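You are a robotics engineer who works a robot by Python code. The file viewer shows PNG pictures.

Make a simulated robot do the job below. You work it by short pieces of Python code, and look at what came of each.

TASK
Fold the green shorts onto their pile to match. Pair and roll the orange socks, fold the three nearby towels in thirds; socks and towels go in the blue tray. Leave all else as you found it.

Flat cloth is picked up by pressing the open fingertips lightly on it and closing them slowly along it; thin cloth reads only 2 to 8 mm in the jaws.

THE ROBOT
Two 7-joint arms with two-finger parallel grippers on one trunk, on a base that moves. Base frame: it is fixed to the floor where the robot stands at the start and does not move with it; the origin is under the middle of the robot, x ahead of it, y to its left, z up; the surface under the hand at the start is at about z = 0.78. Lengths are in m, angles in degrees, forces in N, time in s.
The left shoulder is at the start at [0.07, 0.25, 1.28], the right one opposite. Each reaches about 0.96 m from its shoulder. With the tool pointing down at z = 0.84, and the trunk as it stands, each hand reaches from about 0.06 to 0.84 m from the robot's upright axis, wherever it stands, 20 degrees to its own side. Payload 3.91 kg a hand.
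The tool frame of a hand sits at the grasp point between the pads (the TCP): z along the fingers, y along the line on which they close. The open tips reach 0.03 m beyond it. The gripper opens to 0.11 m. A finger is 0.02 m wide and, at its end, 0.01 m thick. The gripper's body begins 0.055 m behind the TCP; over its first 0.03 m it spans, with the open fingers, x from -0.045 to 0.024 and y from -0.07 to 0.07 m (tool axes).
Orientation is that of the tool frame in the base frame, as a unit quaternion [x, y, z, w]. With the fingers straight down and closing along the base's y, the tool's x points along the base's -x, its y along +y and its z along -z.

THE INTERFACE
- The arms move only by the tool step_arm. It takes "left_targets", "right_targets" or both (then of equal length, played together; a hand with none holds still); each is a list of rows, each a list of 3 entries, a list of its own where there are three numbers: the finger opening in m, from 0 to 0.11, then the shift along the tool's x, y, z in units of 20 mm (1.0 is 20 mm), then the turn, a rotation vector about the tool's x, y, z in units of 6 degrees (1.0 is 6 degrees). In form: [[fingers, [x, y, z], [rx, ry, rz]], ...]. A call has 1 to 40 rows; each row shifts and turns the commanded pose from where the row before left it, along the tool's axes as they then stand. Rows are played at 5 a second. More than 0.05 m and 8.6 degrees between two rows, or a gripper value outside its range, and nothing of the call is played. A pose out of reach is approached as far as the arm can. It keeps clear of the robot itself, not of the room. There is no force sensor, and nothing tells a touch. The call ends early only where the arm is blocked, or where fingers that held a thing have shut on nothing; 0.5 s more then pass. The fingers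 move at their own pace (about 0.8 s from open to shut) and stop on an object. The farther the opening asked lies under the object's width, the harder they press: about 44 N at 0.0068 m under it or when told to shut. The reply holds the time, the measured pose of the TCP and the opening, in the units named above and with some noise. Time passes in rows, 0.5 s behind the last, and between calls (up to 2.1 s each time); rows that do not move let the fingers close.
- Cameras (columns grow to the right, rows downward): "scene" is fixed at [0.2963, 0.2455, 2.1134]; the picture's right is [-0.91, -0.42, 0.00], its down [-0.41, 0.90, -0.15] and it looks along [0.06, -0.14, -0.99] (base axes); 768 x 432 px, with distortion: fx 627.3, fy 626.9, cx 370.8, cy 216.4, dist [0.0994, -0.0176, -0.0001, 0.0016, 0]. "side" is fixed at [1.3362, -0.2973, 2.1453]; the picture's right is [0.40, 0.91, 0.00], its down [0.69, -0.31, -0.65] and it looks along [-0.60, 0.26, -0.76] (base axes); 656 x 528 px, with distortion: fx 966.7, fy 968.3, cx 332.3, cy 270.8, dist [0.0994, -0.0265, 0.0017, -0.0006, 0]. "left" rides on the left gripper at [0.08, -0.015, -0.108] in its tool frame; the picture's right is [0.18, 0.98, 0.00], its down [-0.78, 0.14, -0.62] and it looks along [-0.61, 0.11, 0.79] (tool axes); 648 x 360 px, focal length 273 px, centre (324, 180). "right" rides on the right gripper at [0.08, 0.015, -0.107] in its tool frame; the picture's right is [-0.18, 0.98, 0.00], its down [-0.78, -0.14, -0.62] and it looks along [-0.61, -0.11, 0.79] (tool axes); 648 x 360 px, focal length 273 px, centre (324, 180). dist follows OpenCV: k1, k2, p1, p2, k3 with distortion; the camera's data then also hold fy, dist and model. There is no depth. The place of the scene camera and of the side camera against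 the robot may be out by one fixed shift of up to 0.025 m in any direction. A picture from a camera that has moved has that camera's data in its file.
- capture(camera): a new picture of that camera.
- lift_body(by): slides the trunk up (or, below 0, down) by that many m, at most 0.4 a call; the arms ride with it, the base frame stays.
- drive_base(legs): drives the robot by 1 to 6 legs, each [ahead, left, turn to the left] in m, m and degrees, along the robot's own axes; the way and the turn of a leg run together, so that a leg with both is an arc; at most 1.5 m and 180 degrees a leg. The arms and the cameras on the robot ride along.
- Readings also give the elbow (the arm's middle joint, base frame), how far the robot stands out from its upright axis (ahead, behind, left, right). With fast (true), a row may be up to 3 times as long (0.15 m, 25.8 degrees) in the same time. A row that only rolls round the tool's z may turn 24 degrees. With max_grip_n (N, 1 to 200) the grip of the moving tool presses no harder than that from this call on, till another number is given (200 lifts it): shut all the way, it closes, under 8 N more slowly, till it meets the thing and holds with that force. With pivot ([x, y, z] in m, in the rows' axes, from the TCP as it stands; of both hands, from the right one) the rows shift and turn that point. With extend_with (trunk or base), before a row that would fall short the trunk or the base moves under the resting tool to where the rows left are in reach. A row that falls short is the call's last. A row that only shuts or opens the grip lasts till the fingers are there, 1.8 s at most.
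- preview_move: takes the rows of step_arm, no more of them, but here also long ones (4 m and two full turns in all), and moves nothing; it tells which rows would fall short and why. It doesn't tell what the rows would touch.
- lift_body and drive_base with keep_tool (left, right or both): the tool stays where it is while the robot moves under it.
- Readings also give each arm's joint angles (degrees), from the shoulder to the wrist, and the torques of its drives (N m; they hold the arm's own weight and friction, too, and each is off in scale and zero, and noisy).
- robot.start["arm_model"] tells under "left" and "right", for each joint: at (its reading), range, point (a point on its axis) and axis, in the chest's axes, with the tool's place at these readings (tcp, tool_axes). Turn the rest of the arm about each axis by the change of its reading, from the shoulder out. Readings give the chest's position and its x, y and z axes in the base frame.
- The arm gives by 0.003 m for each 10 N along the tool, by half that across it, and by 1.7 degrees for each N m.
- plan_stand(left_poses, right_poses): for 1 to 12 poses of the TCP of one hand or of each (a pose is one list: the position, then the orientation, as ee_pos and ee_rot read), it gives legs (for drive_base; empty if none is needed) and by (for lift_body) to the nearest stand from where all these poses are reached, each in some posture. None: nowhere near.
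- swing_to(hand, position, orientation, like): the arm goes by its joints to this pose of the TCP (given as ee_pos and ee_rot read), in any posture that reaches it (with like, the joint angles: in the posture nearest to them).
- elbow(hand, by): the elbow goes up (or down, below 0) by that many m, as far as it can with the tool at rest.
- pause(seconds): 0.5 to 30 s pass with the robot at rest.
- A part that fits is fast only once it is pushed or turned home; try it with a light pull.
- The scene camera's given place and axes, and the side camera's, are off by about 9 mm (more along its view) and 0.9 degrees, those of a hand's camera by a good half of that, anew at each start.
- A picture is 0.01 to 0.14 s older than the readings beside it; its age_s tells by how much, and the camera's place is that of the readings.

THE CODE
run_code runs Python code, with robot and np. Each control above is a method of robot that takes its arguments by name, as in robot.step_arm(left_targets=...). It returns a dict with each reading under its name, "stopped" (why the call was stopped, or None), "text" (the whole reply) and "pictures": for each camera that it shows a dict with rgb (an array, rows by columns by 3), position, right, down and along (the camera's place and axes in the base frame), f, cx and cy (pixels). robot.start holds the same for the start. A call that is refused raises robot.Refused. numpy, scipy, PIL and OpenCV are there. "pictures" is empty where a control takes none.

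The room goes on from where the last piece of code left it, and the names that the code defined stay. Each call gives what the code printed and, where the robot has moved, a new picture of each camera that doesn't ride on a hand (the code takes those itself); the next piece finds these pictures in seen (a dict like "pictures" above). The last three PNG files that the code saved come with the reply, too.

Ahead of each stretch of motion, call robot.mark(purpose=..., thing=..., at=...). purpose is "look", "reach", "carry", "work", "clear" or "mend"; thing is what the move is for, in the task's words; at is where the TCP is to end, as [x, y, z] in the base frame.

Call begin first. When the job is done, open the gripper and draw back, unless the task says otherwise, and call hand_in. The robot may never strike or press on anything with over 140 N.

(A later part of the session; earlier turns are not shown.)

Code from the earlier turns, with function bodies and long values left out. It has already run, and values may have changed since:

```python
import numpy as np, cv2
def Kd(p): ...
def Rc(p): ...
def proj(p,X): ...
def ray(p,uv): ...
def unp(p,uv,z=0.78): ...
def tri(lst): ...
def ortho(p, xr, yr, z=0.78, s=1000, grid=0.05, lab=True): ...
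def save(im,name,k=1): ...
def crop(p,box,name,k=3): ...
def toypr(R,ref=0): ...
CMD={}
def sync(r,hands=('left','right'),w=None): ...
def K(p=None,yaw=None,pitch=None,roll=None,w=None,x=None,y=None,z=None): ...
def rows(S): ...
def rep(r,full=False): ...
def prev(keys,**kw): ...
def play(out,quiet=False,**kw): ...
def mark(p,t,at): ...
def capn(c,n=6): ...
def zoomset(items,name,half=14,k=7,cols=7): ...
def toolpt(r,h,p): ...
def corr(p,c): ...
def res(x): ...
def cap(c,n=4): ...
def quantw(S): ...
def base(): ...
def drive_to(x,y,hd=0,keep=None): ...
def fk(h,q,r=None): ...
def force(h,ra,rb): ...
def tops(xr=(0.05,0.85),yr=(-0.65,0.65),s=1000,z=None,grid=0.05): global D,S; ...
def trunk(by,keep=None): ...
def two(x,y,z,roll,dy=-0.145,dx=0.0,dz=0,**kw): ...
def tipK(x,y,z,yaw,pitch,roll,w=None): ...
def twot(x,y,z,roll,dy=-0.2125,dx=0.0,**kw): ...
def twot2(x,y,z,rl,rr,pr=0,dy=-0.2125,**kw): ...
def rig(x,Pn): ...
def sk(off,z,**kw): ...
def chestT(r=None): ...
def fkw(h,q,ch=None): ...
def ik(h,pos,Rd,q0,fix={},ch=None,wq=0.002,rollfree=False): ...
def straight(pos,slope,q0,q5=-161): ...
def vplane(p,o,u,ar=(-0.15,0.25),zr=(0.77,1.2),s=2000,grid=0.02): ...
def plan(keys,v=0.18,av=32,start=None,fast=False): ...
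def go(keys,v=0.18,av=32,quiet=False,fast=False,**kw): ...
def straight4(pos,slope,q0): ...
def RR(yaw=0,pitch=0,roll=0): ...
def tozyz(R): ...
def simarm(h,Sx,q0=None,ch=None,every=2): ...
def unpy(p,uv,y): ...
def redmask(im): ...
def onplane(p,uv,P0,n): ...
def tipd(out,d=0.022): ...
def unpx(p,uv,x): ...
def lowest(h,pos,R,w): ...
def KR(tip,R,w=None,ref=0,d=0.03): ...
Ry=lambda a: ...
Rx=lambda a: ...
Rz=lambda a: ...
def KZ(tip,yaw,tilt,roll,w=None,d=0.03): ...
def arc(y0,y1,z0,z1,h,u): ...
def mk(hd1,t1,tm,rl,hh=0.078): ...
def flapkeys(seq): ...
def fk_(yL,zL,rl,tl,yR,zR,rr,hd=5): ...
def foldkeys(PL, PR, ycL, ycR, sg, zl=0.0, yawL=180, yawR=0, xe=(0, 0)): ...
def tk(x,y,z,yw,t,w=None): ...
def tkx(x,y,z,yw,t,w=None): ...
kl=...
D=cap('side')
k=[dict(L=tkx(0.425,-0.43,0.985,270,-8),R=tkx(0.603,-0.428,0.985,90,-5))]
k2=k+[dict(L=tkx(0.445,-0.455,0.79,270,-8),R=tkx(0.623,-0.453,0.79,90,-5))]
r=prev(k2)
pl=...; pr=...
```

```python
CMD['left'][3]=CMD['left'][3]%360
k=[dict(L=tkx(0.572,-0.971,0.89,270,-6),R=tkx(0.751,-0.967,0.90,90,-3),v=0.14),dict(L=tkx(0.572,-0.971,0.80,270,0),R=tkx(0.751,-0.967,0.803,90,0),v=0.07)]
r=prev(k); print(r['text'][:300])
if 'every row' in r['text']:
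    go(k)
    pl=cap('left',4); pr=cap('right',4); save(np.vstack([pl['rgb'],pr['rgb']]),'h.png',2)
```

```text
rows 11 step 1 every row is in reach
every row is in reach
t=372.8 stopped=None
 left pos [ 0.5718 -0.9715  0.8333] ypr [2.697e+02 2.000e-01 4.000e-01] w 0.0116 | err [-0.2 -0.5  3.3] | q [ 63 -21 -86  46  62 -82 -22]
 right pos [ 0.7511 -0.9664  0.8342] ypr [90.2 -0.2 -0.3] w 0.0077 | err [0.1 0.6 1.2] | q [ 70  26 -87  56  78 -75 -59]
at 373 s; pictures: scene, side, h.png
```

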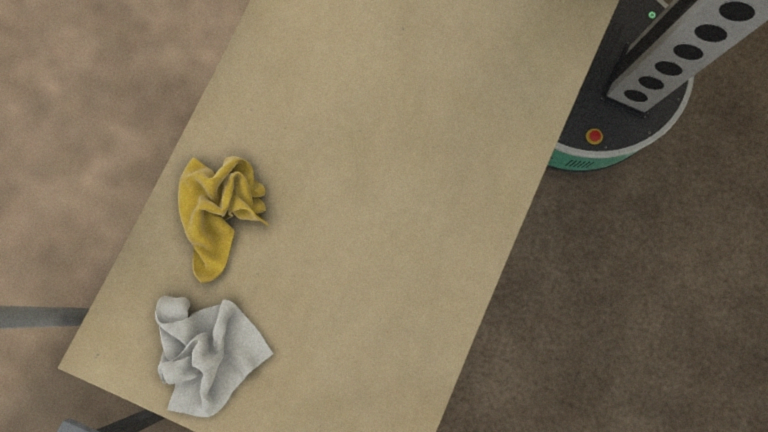

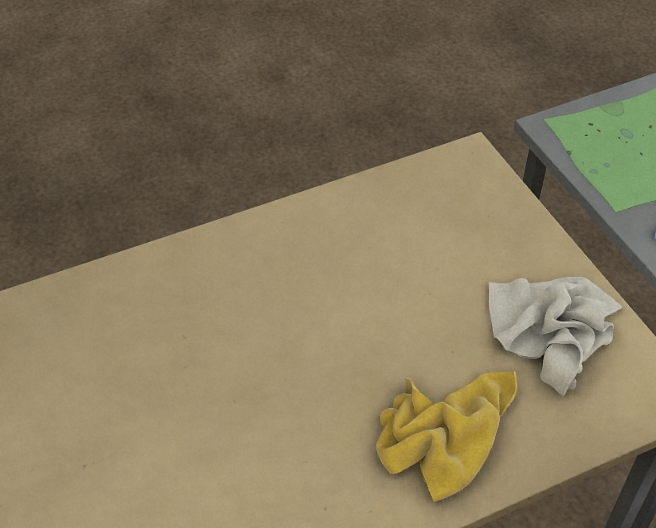

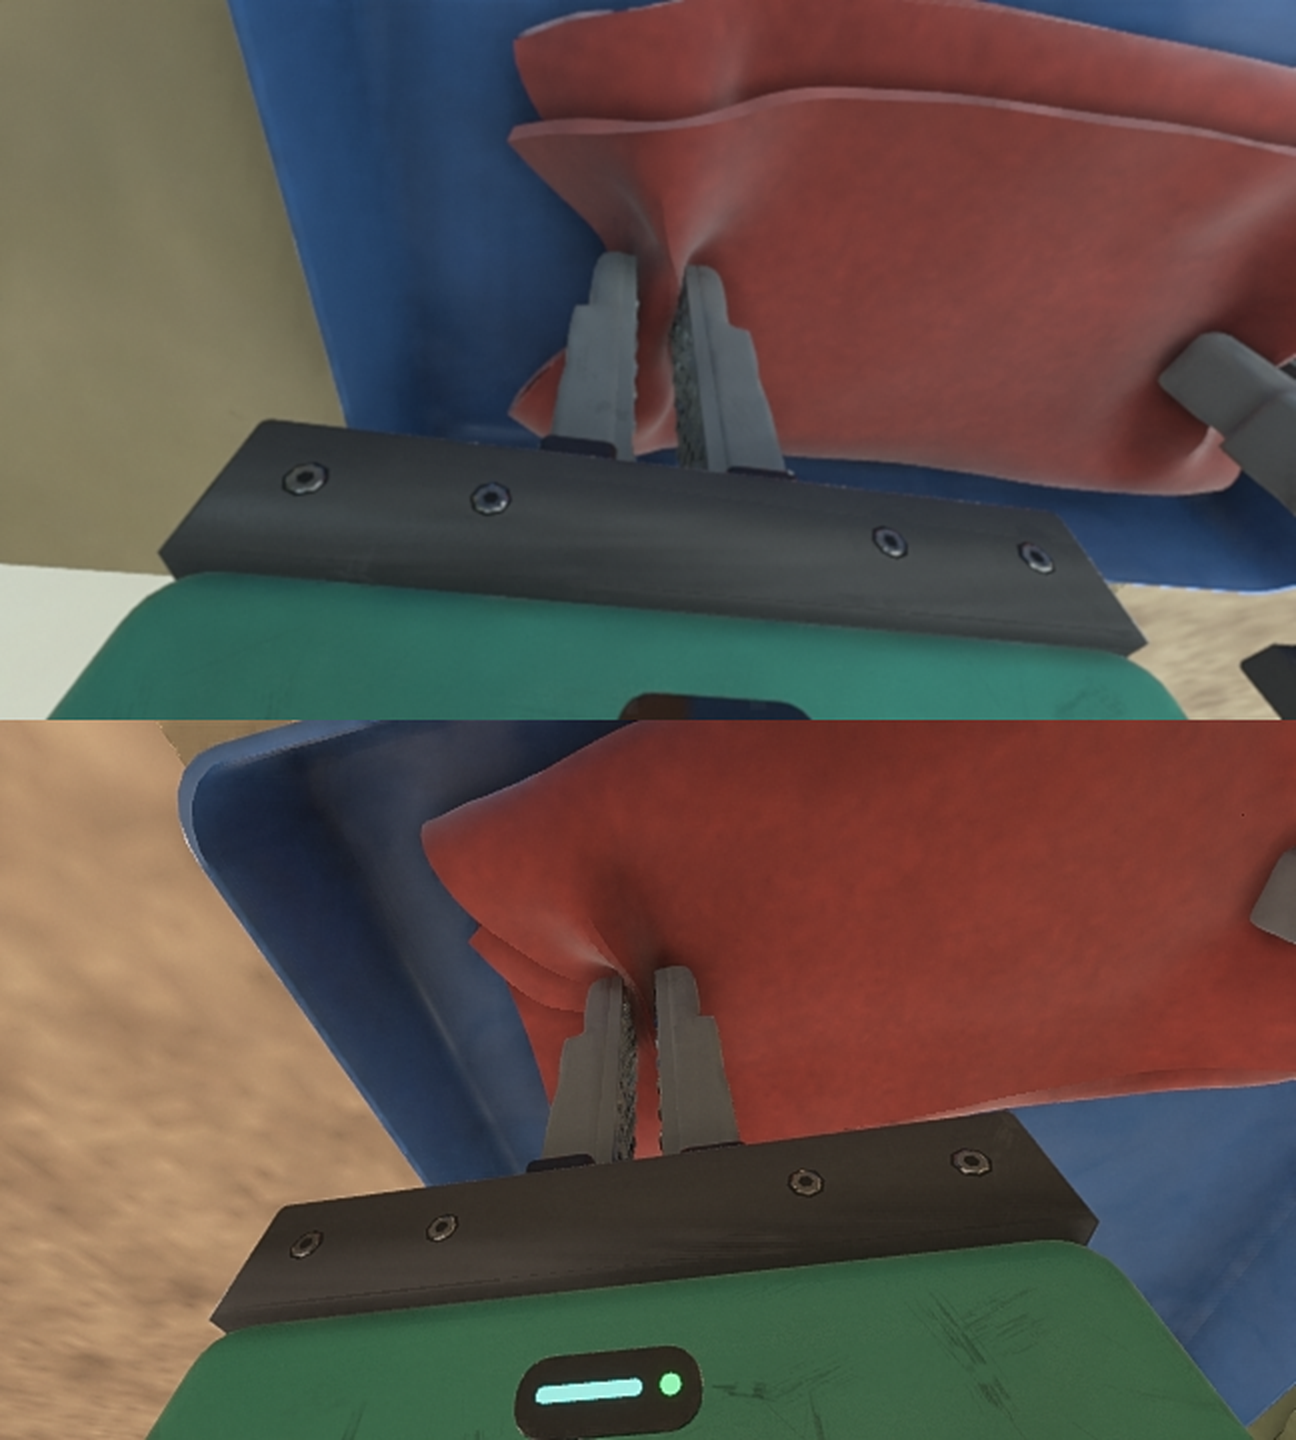

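```python
mark('clear','red towel',[0.73,-0.93,0.97])
k=[dict(L=K((0.557,-0.971,0.829),w=0.044),R=K((0.767,-0.967,0.830),w=0.044),t=1.2),dict(L=K((0.555,-0.968,0.87)),R=K((0.765,-0.967,0.87)),v=0.1),
   dict(L=K((0.53,-0.90,0.98),yaw=270,pitch=-5),R=K((0.73,-0.96,0.98),yaw=90,pitch=-15))]
r=prev(k); print(r['text'][:300])
if 'every row' in r['text']:
    go(k)
    pl=cap('left',4); pr=cap('right',4); save(np.vstack([pl['rgb'],pr['rgb']]),'h.png',2)
    save(ortho(pl,(0.45,0.87),(-1.1,-0.65),z=0.80,s=1800),'o1.png'); save(ortho(pr,(0.45,0.87),(-1.1,-0.65),z=0.80,s=1800),'o2.png')
```

```text
rows 12 step 1 every row is in reach
every row is in reach
t=376.4 stopped=None
 left pos [ 0.529  -0.8976  0.9807] ypr [270.1  -4.9   0. ] w 0.0436 | err [-1.   2.4  0.7] | q [  73   -8  -82   78   70 -102   -6]
 right pos [ 0.7293 -0.959   0.9806] ypr [ 90.2 -15.    0. ] w 0.0439 | err [-0.7  1.   0.6] | q [ 84  28 -92  72  75 -94 -46]
at 376 s; pictures: scene, side, h.png, o1.png, o2.png
```

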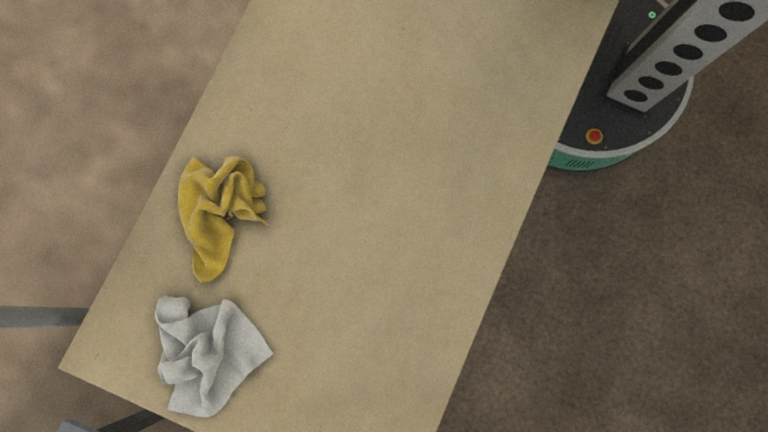

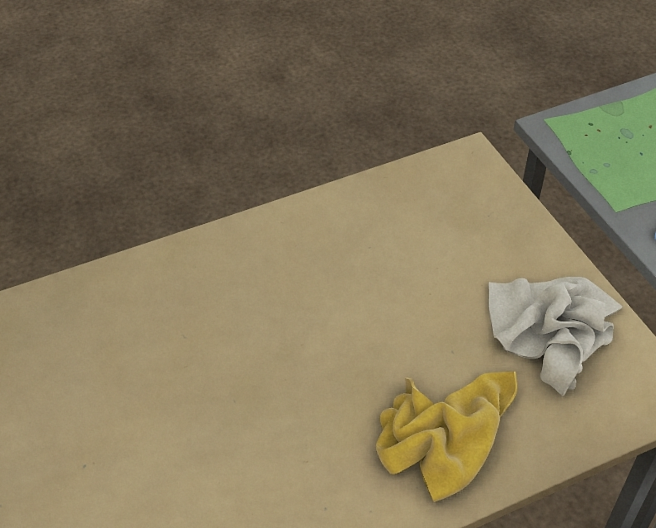

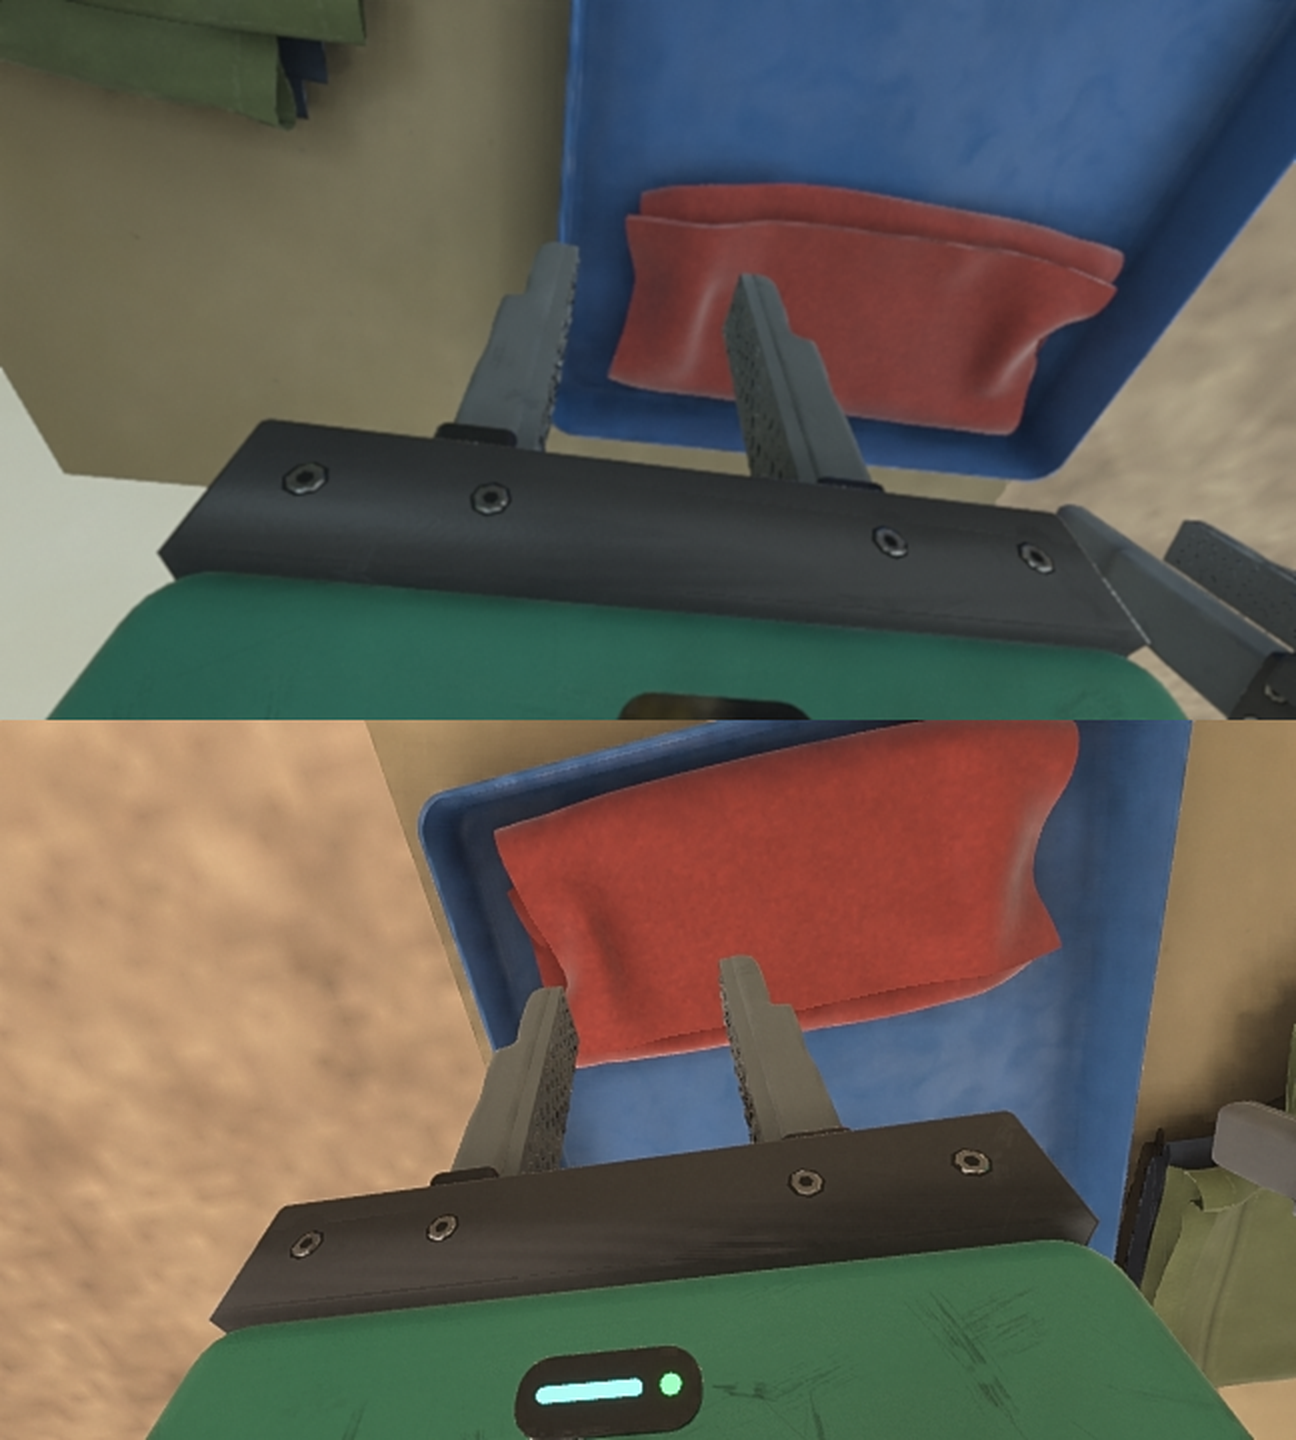

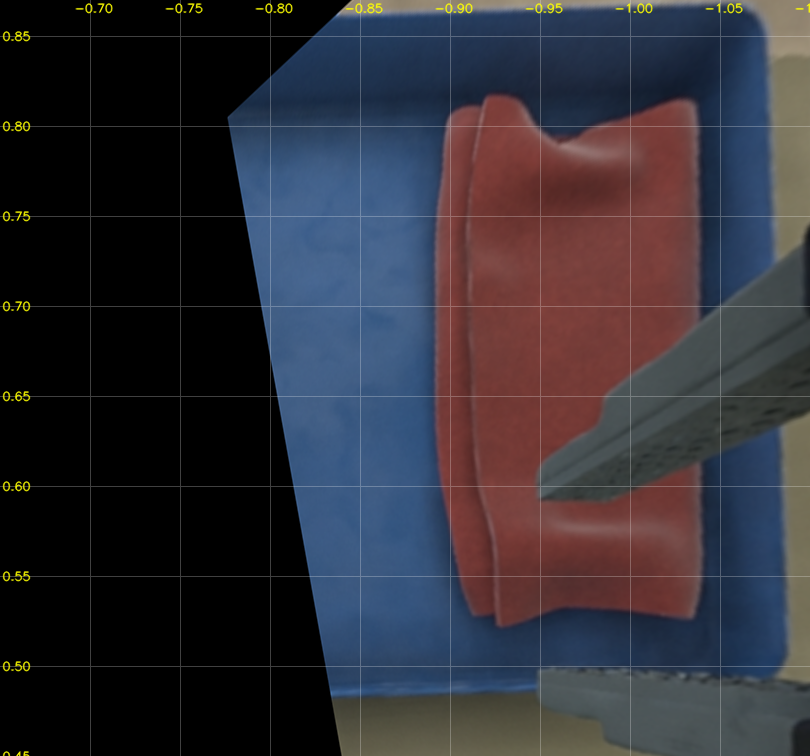

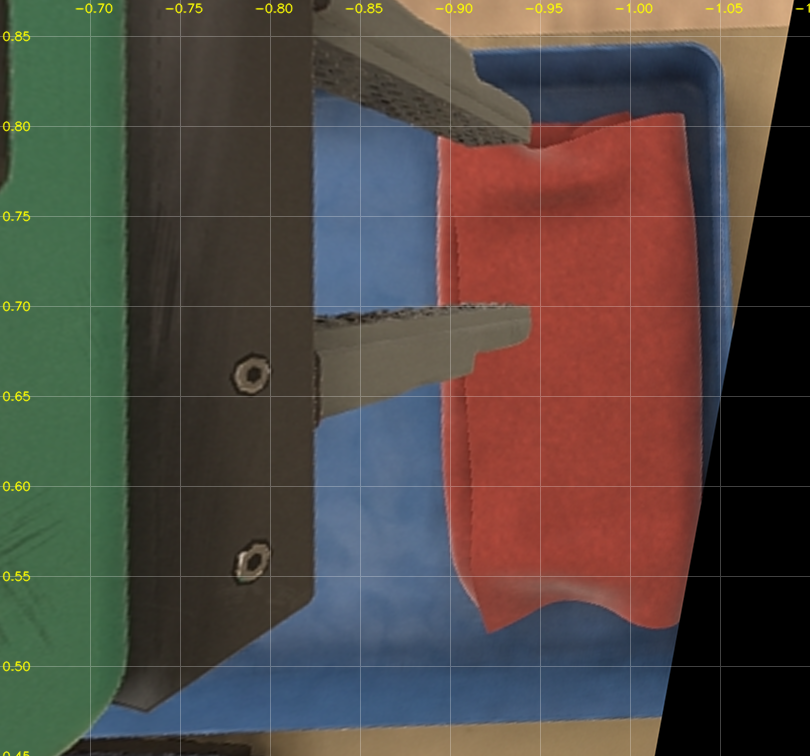

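```python
S=cap('scene',8);D=cap('side',8)
crop(D,(365,360,530,510),'c1.png',7)
crop(S,(165,145,285,295),'c2.png',7)
crop(D,(478,265,630,405),'c3.png',7)
```

```text
at 376 s; pictures: c1.png, c2.png, c3.png
```

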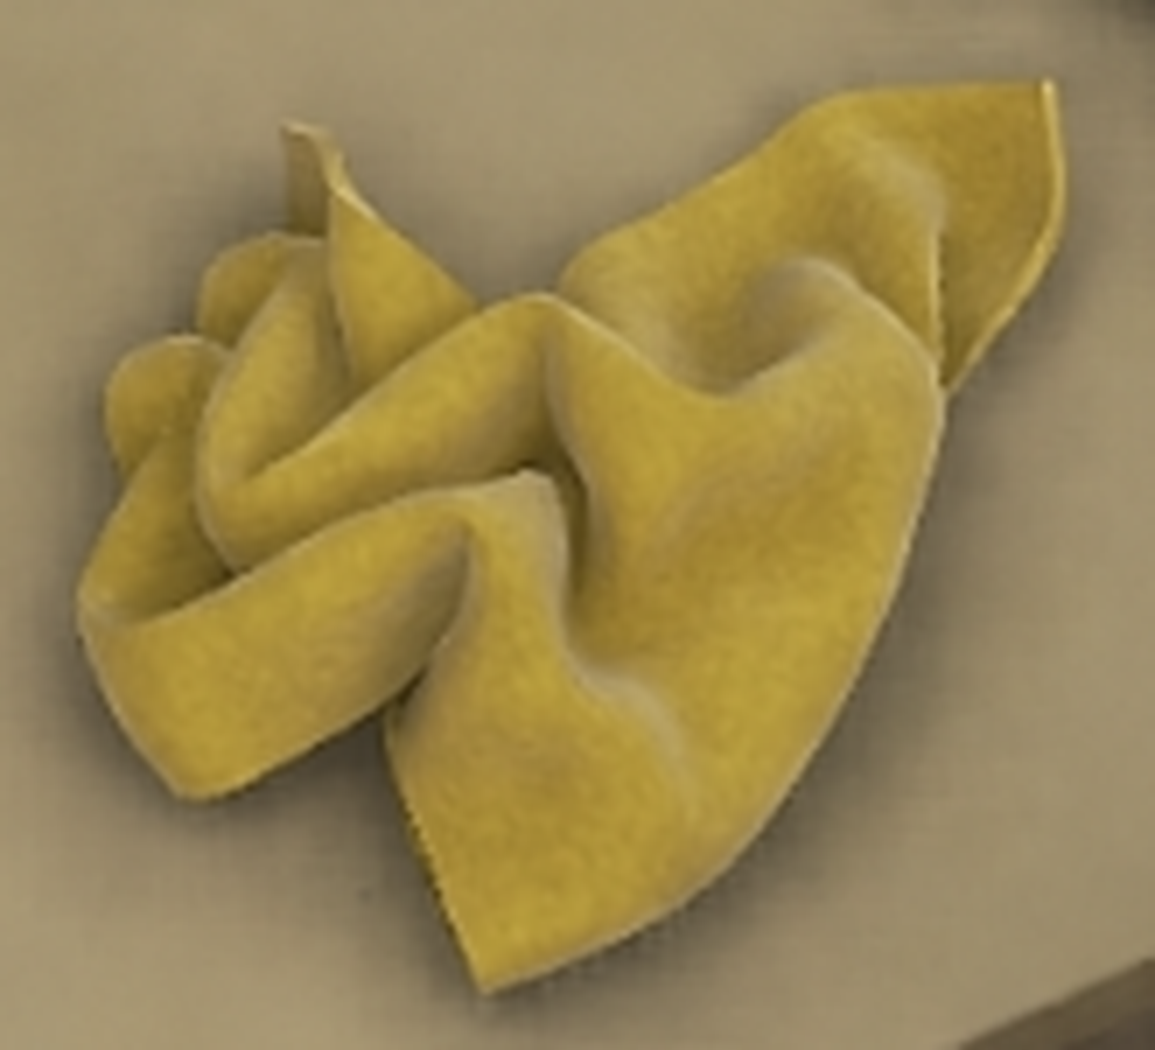

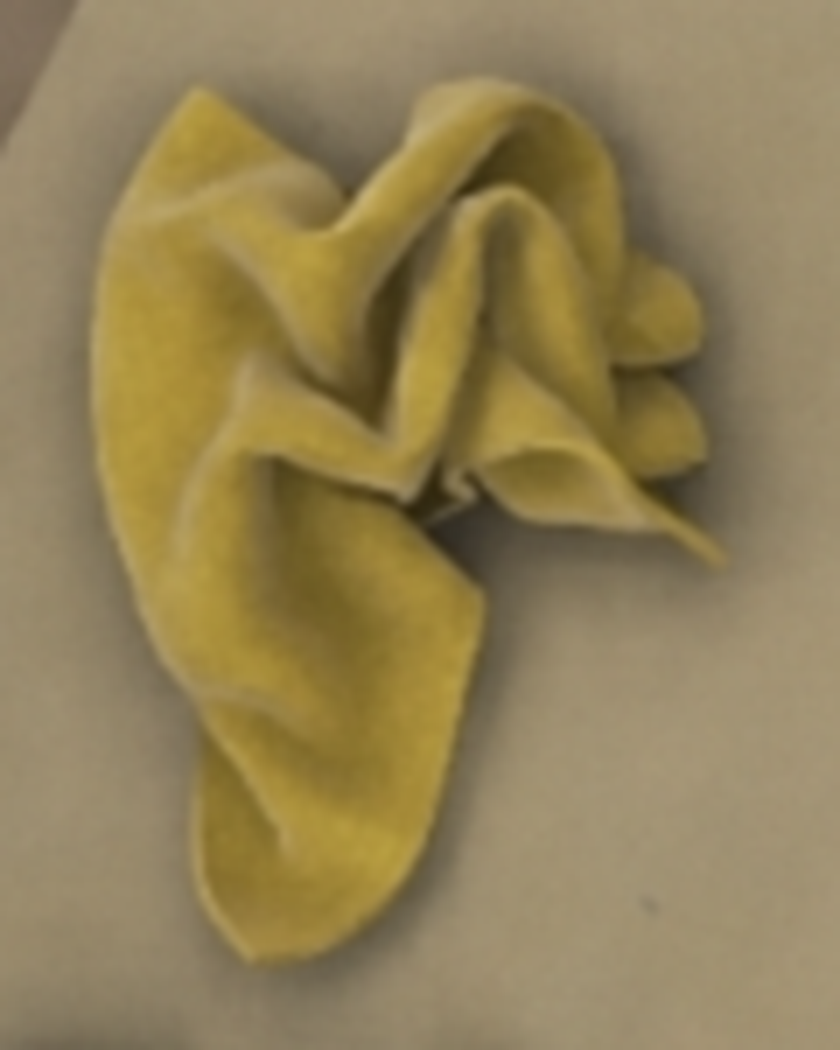

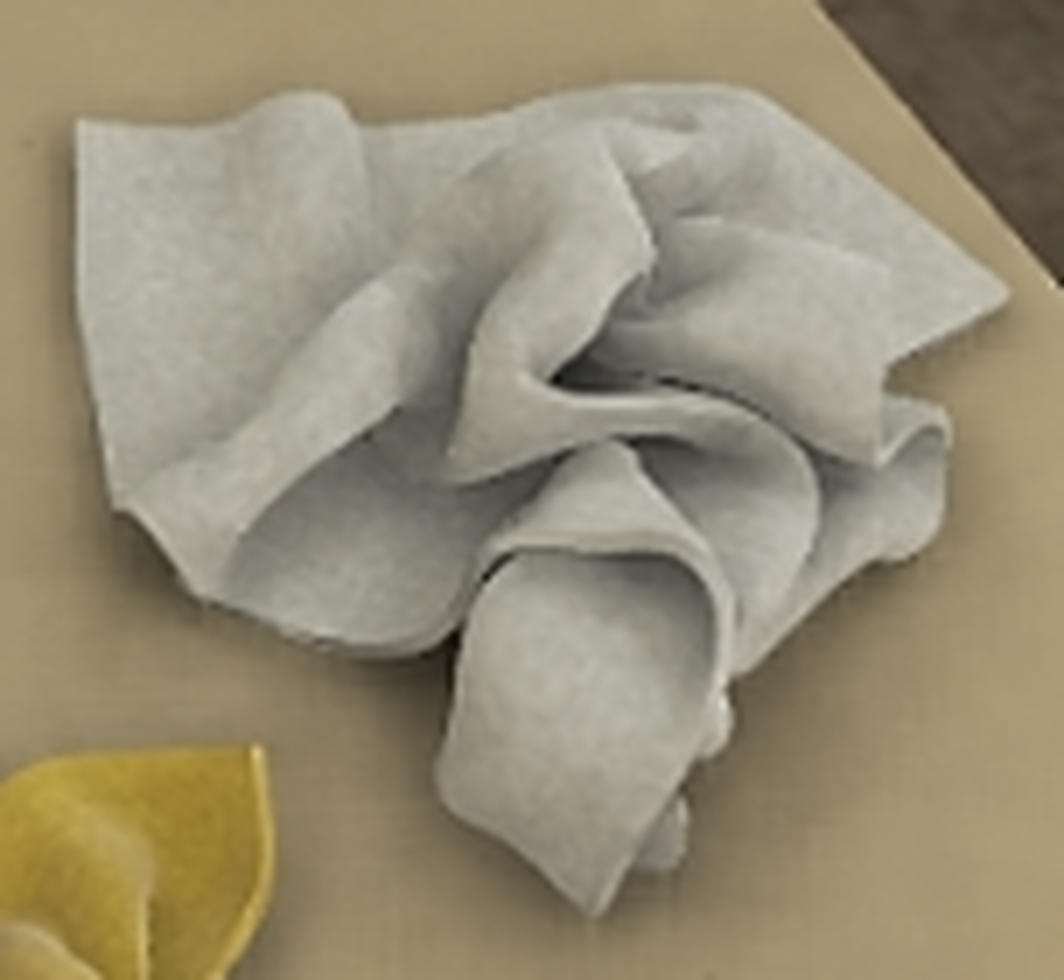

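```python
sd=lambda u,v:(365+u/7,360+v/7); sc=lambda u,v:(165+u/7,145+v/7)
Y1=tri([(D,sd(487,990)),(S,sc(200,88))]);Y2=tri([(D,sd(1048,82)),(S,sc(250,962))]);Y3=tri([(D,sd(285,125)),(S,sc(722,568))])
print(Y1,Y2,Y3)
def curve(pa,ua,pb,ub):
    # match each point of polyline ua (cam a) to the best point of dense polyline ub (cam b)
    ub=np.array(ub,float); t=np.linspace(0,len(ub)-1,200); UB=np.c_[np.interp(t,range(len(ub)),ub[:,0]),np.interp(t,range(len(ub)),ub[:,1])]
    P=[]
    for u_ in ua:
        rs=[tri([(pa,u_),(pb,tuple(x_))]) for x_ in UB[::2]]
        rs=[r_ for r_ in rs if 0.775<r_[0][2]<0.87]
        if rs: r_=min(rs,key=lambda r_:r_[1].sum()); P.append(np.r_[r_[0],r_[1].sum()])
    return np.array(P)
P=curve(D,[sd(*x_) for x_ in [(487,990),(600,945),(720,870),(820,730),(890,590),(925,480),(942,400),(935,300),(940,200),(870,140)]],S,[sc(*x_) for x_ in [(200,88),(150,160),(110,230),(92,350),(100,480),(140,600),(200,710),(250,780),(290,850)]])
print(P.round(3), np.linalg.norm(np.diff(P[:,:3],axis=0),axis=1).cumsum().round(3))
P=curve(D,[sd(*x_) for x_ in [(1048,82),(1060,180),(1040,270),(990,340),(945,395)]],S,[sc(*x_) for x_ in [(250,962),(205,900),(193,820),(203,730)]])
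print(P.round(3), np.linalg.norm(np.diff(P[:,:3],axis=0),axis=1).cumsum().round(3))
crop(S,(145,285,285,425),'c2.png',7)
```

```text
(array([0.78126498, 0.11658981, 0.79297322]), array([0.002, 0.002])) (array([0.63766371, 0.34049012, 0.80831225]), array([0.0003, 0.0003])) (array([0.57000371, 0.17725232, 0.79574451]), array([0.0008, 0.0008]))
[[0.781 0.119 0.791 0.   ]
 [0.783 0.145 0.794 0.001]
 [0.778 0.177 0.795 0.001]
 [0.761 0.21  0.803 0.001]
 [0.74  0.239 0.808 0.   ]
 [0.718 0.261 0.807 0.   ]
 [0.691 0.284 0.785 0.   ]
 [0.672 0.292 0.796 0.   ]
 [0.648 0.307 0.793 0.   ]
 [0.669 0.273 0.868 0.011]] [0.026 0.059 0.097 0.133 0.164 0.206 0.229 0.258 0.343]
[[0.651 0.328 0.834 0.   ]
 [0.646 0.343 0.778 0.   ]
 [0.672 0.321 0.789 0.   ]
 [0.683 0.301 0.788 0.   ]
 [0.689 0.287 0.783 0.002]] [0.059 0.095 0.118 0.134]
at 376 s; pictures: c2.png
```

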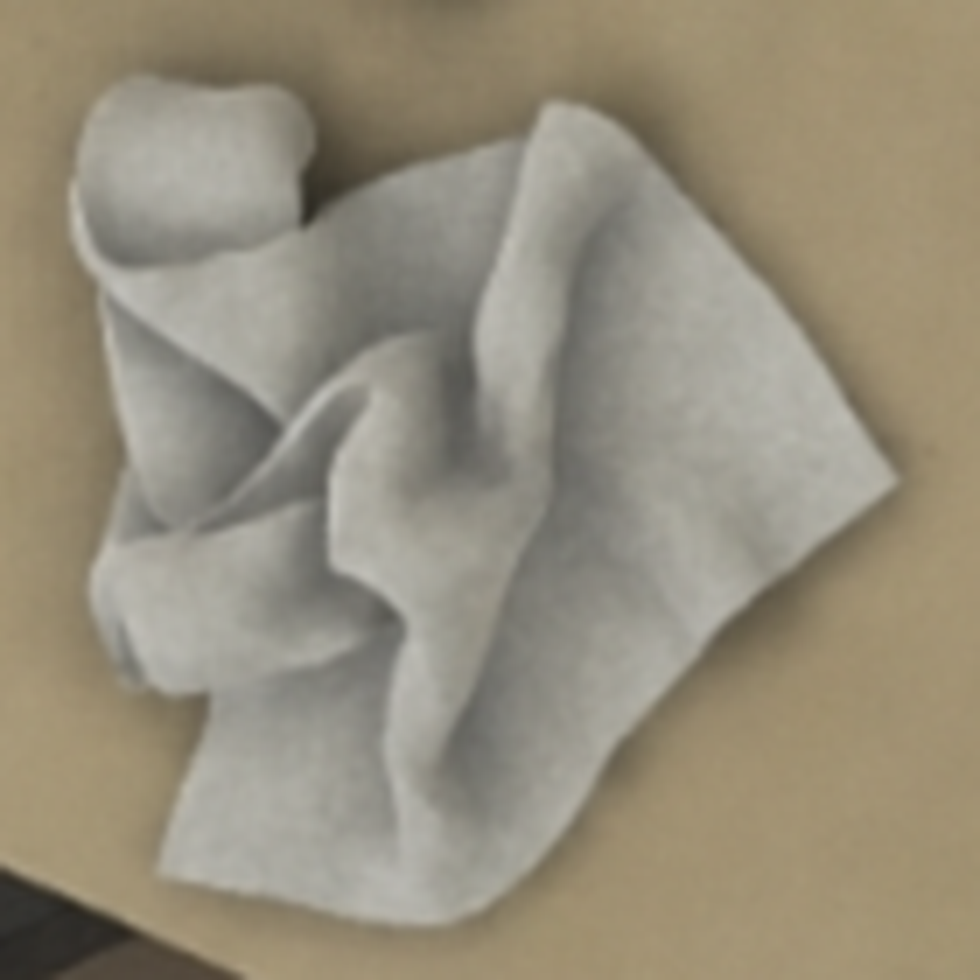

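```python
b=base(); off=np.array([b[0]-0.01,b[1]-0.20,0])
k=[dict(L=K(np.array([0.61,0.31,0.96])+off,yaw=330,pitch=0,roll=0,w=0.04),R=K(np.array([0.735,0.11,0.96])+off,yaw=90,pitch=0,roll=0,w=0.034))]
r=prev(k); print(r['text'][:300])
if 'every row' in r['text']:
    mark('reach','yellow towel',[0.735,0.11,0.96])
    go(k,v=0.22)
    drive_to(0.01,0.20)
    pl=cap('left',4); pr=cap('right',4); save(np.vstack([pl['rgb'],pr['rgb']]),'h.png',2)
    save(ortho(pl,(0.55,0.85),(0.05,0.42),z=0.79,s=2400,grid=0.02),'o1.png'); save(ortho(pr,(0.55,0.85),(0.05,0.42),z=0.79,s=2400,grid=0.02),'o2.png')
```

```text
rows 10 step 1 every row is in reach
every row is in reach
t=379.9 stopped=None
 left pos [ 0.614  -0.6123  0.9609] ypr [3.299e+02 1.000e-01 3.000e-01] w 0.0396 | err [-0.4  1.3  0.9] | q [ 65  29 -70  96  68 -99  32]
 right pos [ 0.7386 -0.8132  0.9614] ypr [90.  -0.2  0.2] w 0.0339 | err [-0.8  0.4  1.4] | q [ 80  16 -86  64  80 -87 -43]
base [0.0152, 0.1821, -0.6] chest [0.0189, 0.1841, 1.2488] out [0.78, 0.29, 0.51, 0.42]
t=385.1 stopped=None
 left pos [0.6112 0.2939 0.9603] ypr [3.298e+02 1.000e-01 3.000e-01] w 0.0396 | err [0. 0. 0.] | q [ 65  29 -70  96  68 -99  31]
 right pos [0.7351 0.093  0.9609] ypr [89.8 -0.2 -0.2] w 0.0339 | err [0. 0. 0.] | q [ 80  16 -86  64  80 -86 -43]
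at 385 s; pictures: scene, side, h.png, o1.png, o2.png
```

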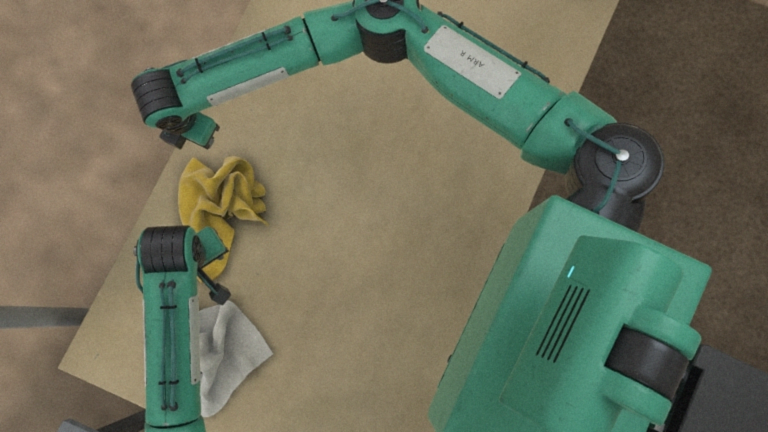

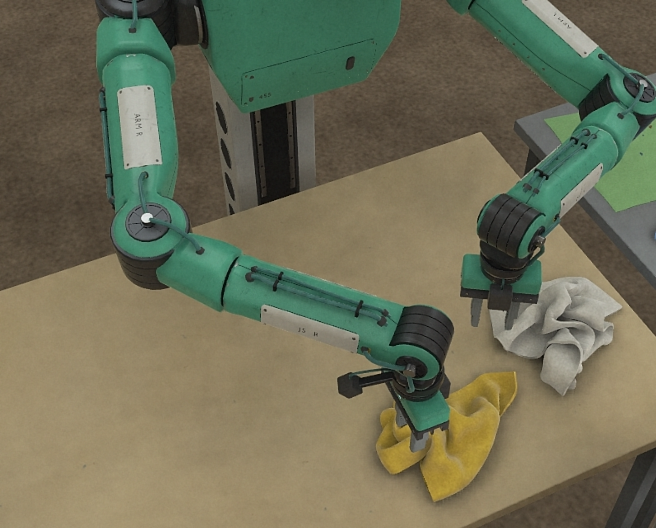

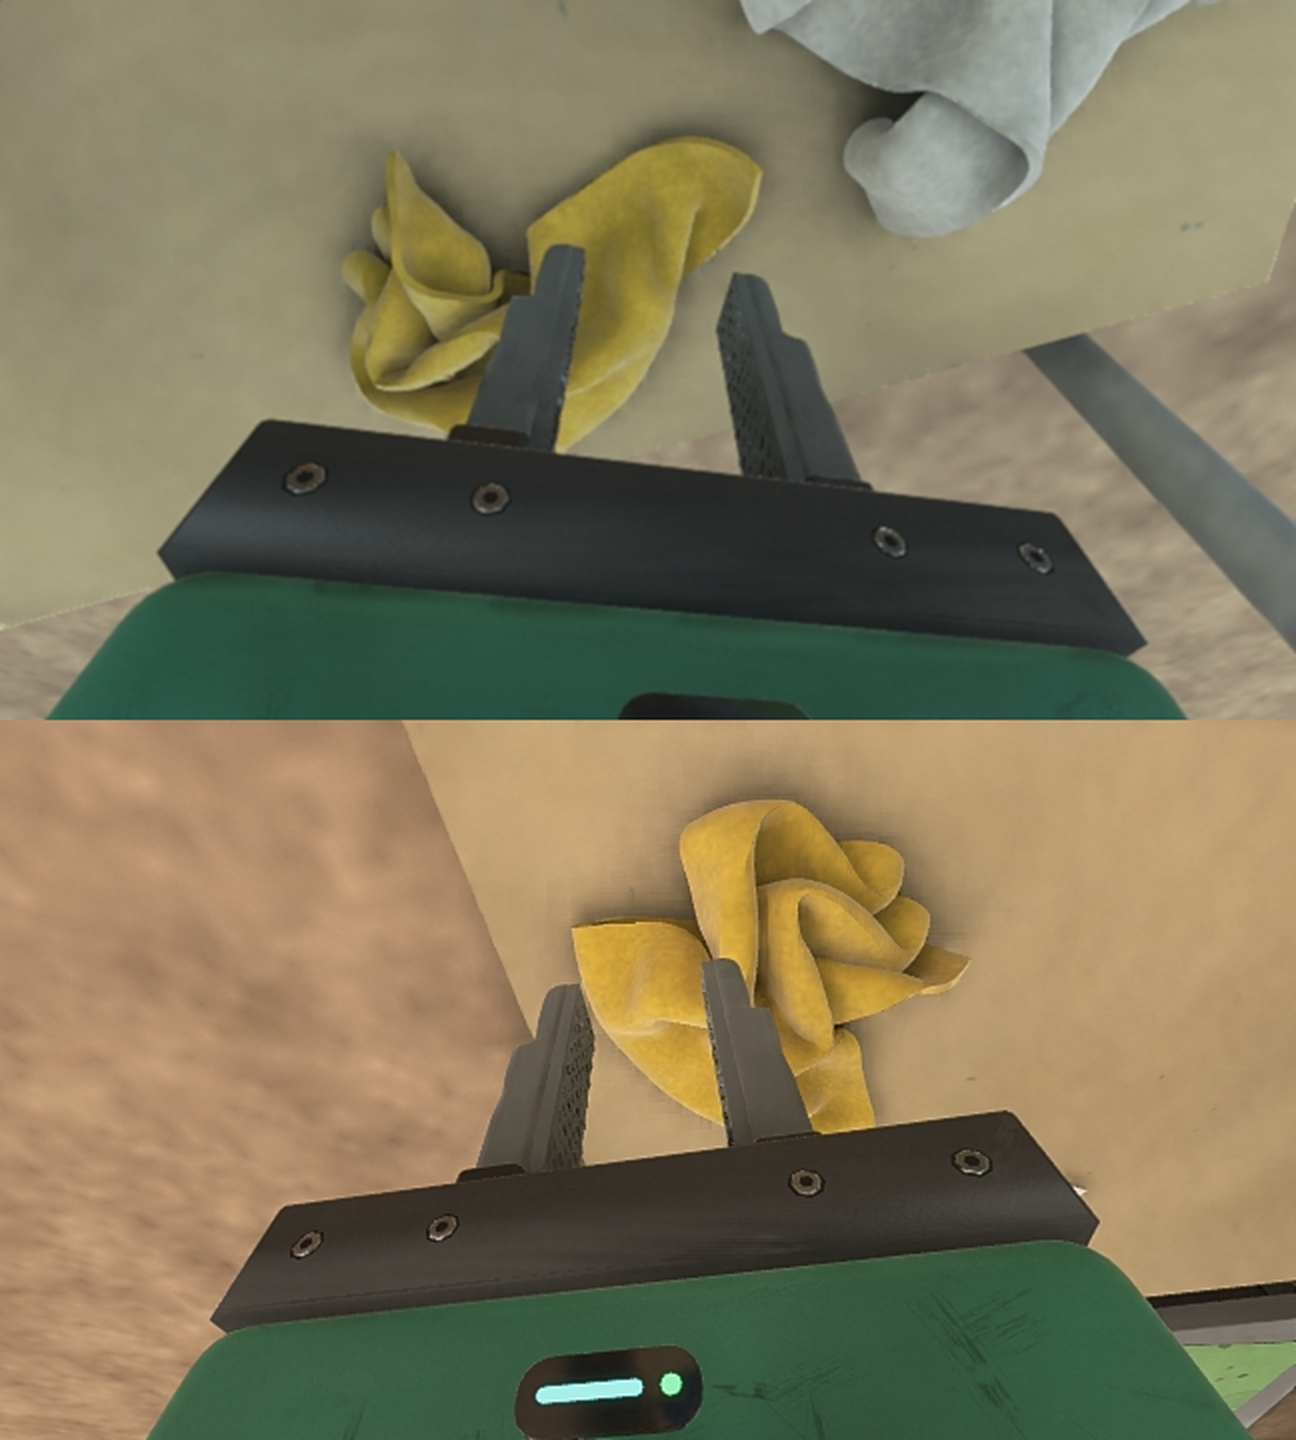

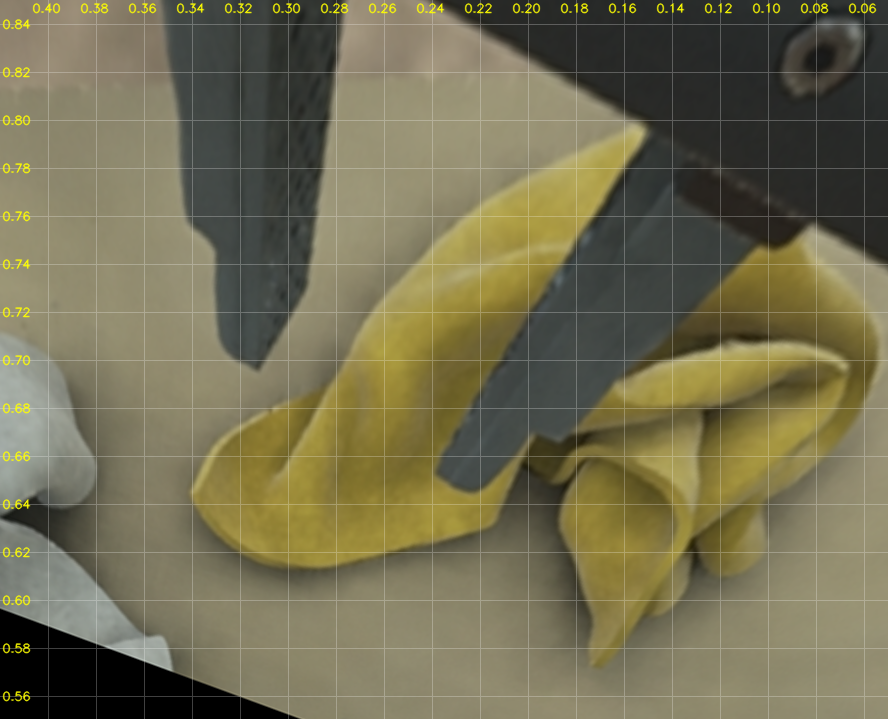

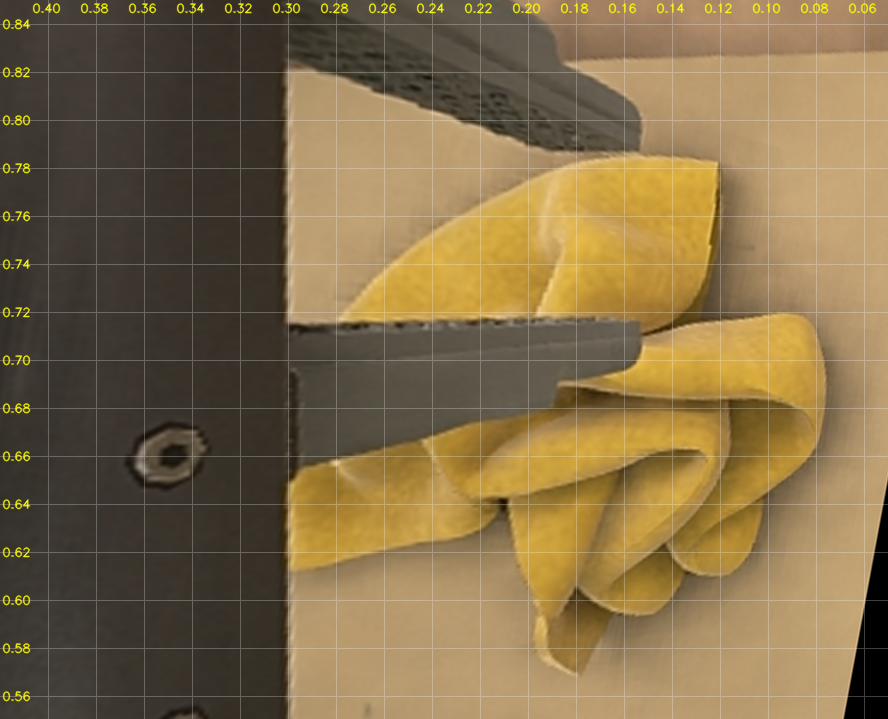

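```python
print(tri([(pl,(381,85)),(D,sd(1048,82)),(S,sc(250,962))]), tri([(pr,(286.5,104)),(D,sd(487,990))]))
k=[dict(L=K((0.637,0.334,0.87),yaw=355,pitch=0,roll=0,w=0.036),R=K((0.758,0.133,0.87),yaw=90,pitch=0,roll=0,w=0.034)),
   dict(L=K((0.637,0.334,0.83)),R=K((0.758,0.133,0.826)),v=0.1),dict(L=K(z=0.8165),R=K(z=0.8118),v=0.04)]
r=prev(k); print(r['text'][:300])
if 'every row' in r['text']:
    mark('reach','yellow towel',[0.758,0.133,0.812])
    go(k)
    pl=cap('left',4); pr=cap('right',4); save(np.vstack([pl['rgb'],pr['rgb']]),'h.png',2)
```

```text
(array([0.63756213, 0.34027383, 0.80821073]), array([0.0005, 0.0001, 0.0006])) (array([0.78119452, 0.11997823, 0.7913763 ]), array([0.001, 0.001]))
rows 9 step 1 every row is in reach
every row is in reach
t=387.2 stopped=None
 left pos [0.6368 0.3338 0.8166] ypr [ 3.55e+02 -2.00e-01 -1.00e-01] w 0.0356 | err [-0.2 -0.2  0.1] | q [ 54  28 -71  82  60 -86  45]
 right pos [0.7583 0.1346 0.8182] ypr [89.9  0.4  0.1] w 0.0338 | err [0.3 1.6 6.4] | q [ 70   2 -88  37  77 -74 -54]
at 387 s; pictures: scene, side, h.png
```

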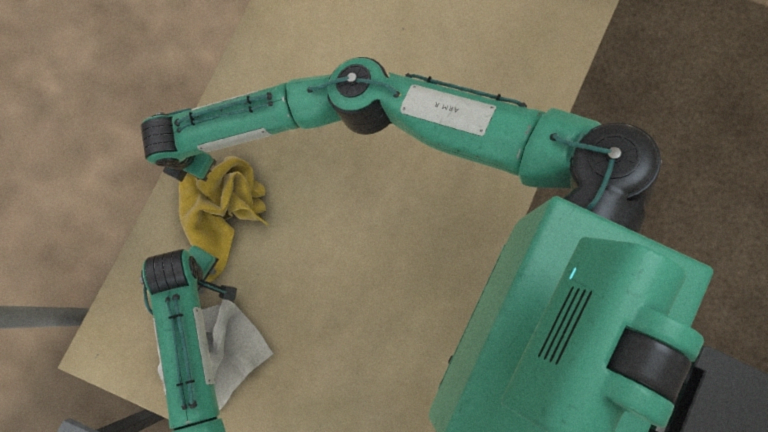

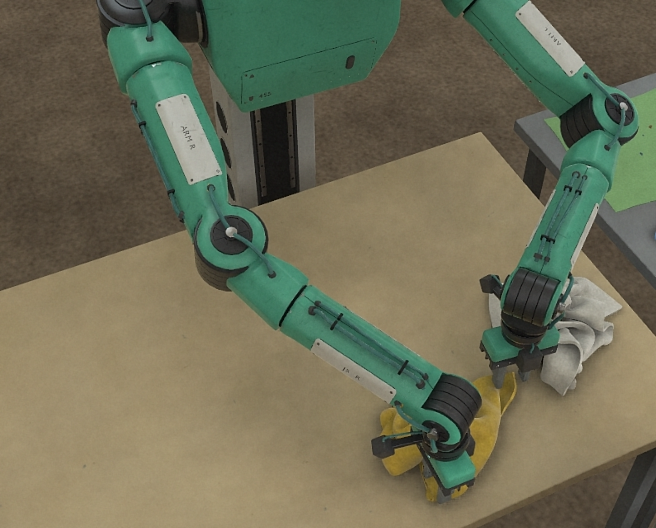

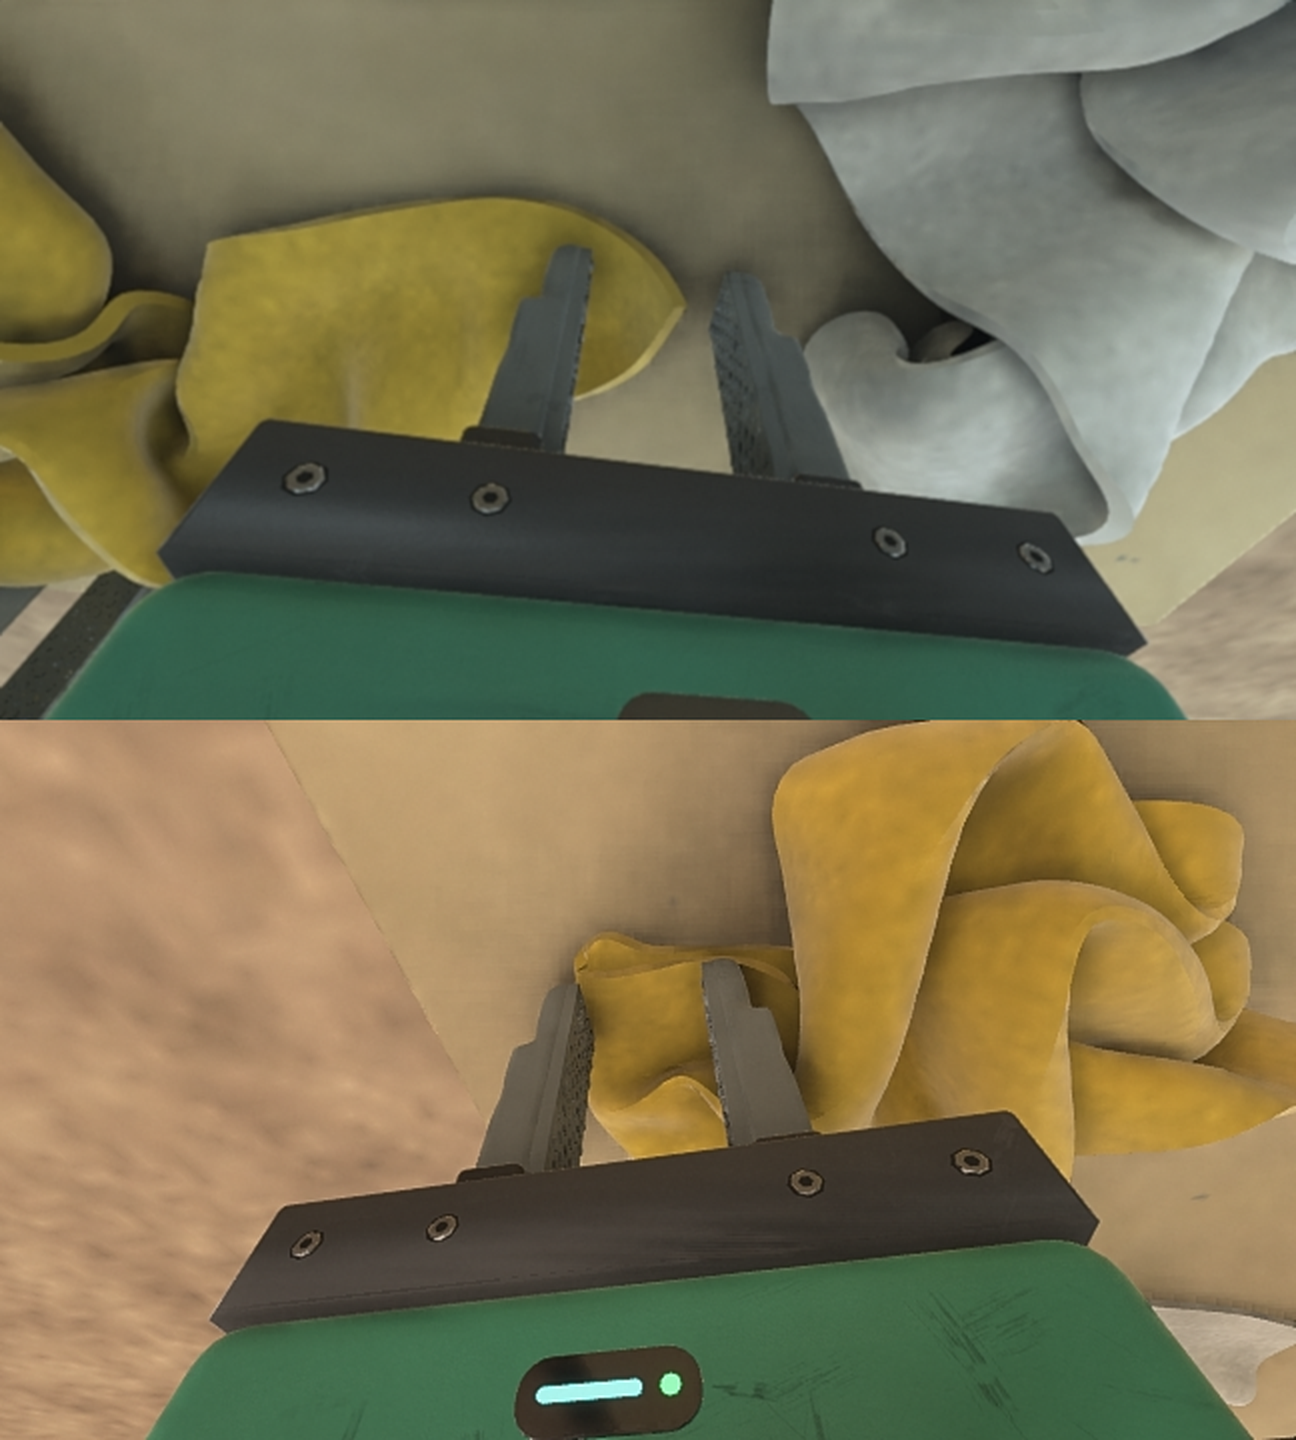

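```python
pr=cap('right',10); crop(pr,(270,85,420,225),'c1.png',8)
D2=cap('side',8); crop(D2,(400,440,500,520),'c2.png',10)
```

```text
at 387 s; pictures: c1.png, c2.png
```

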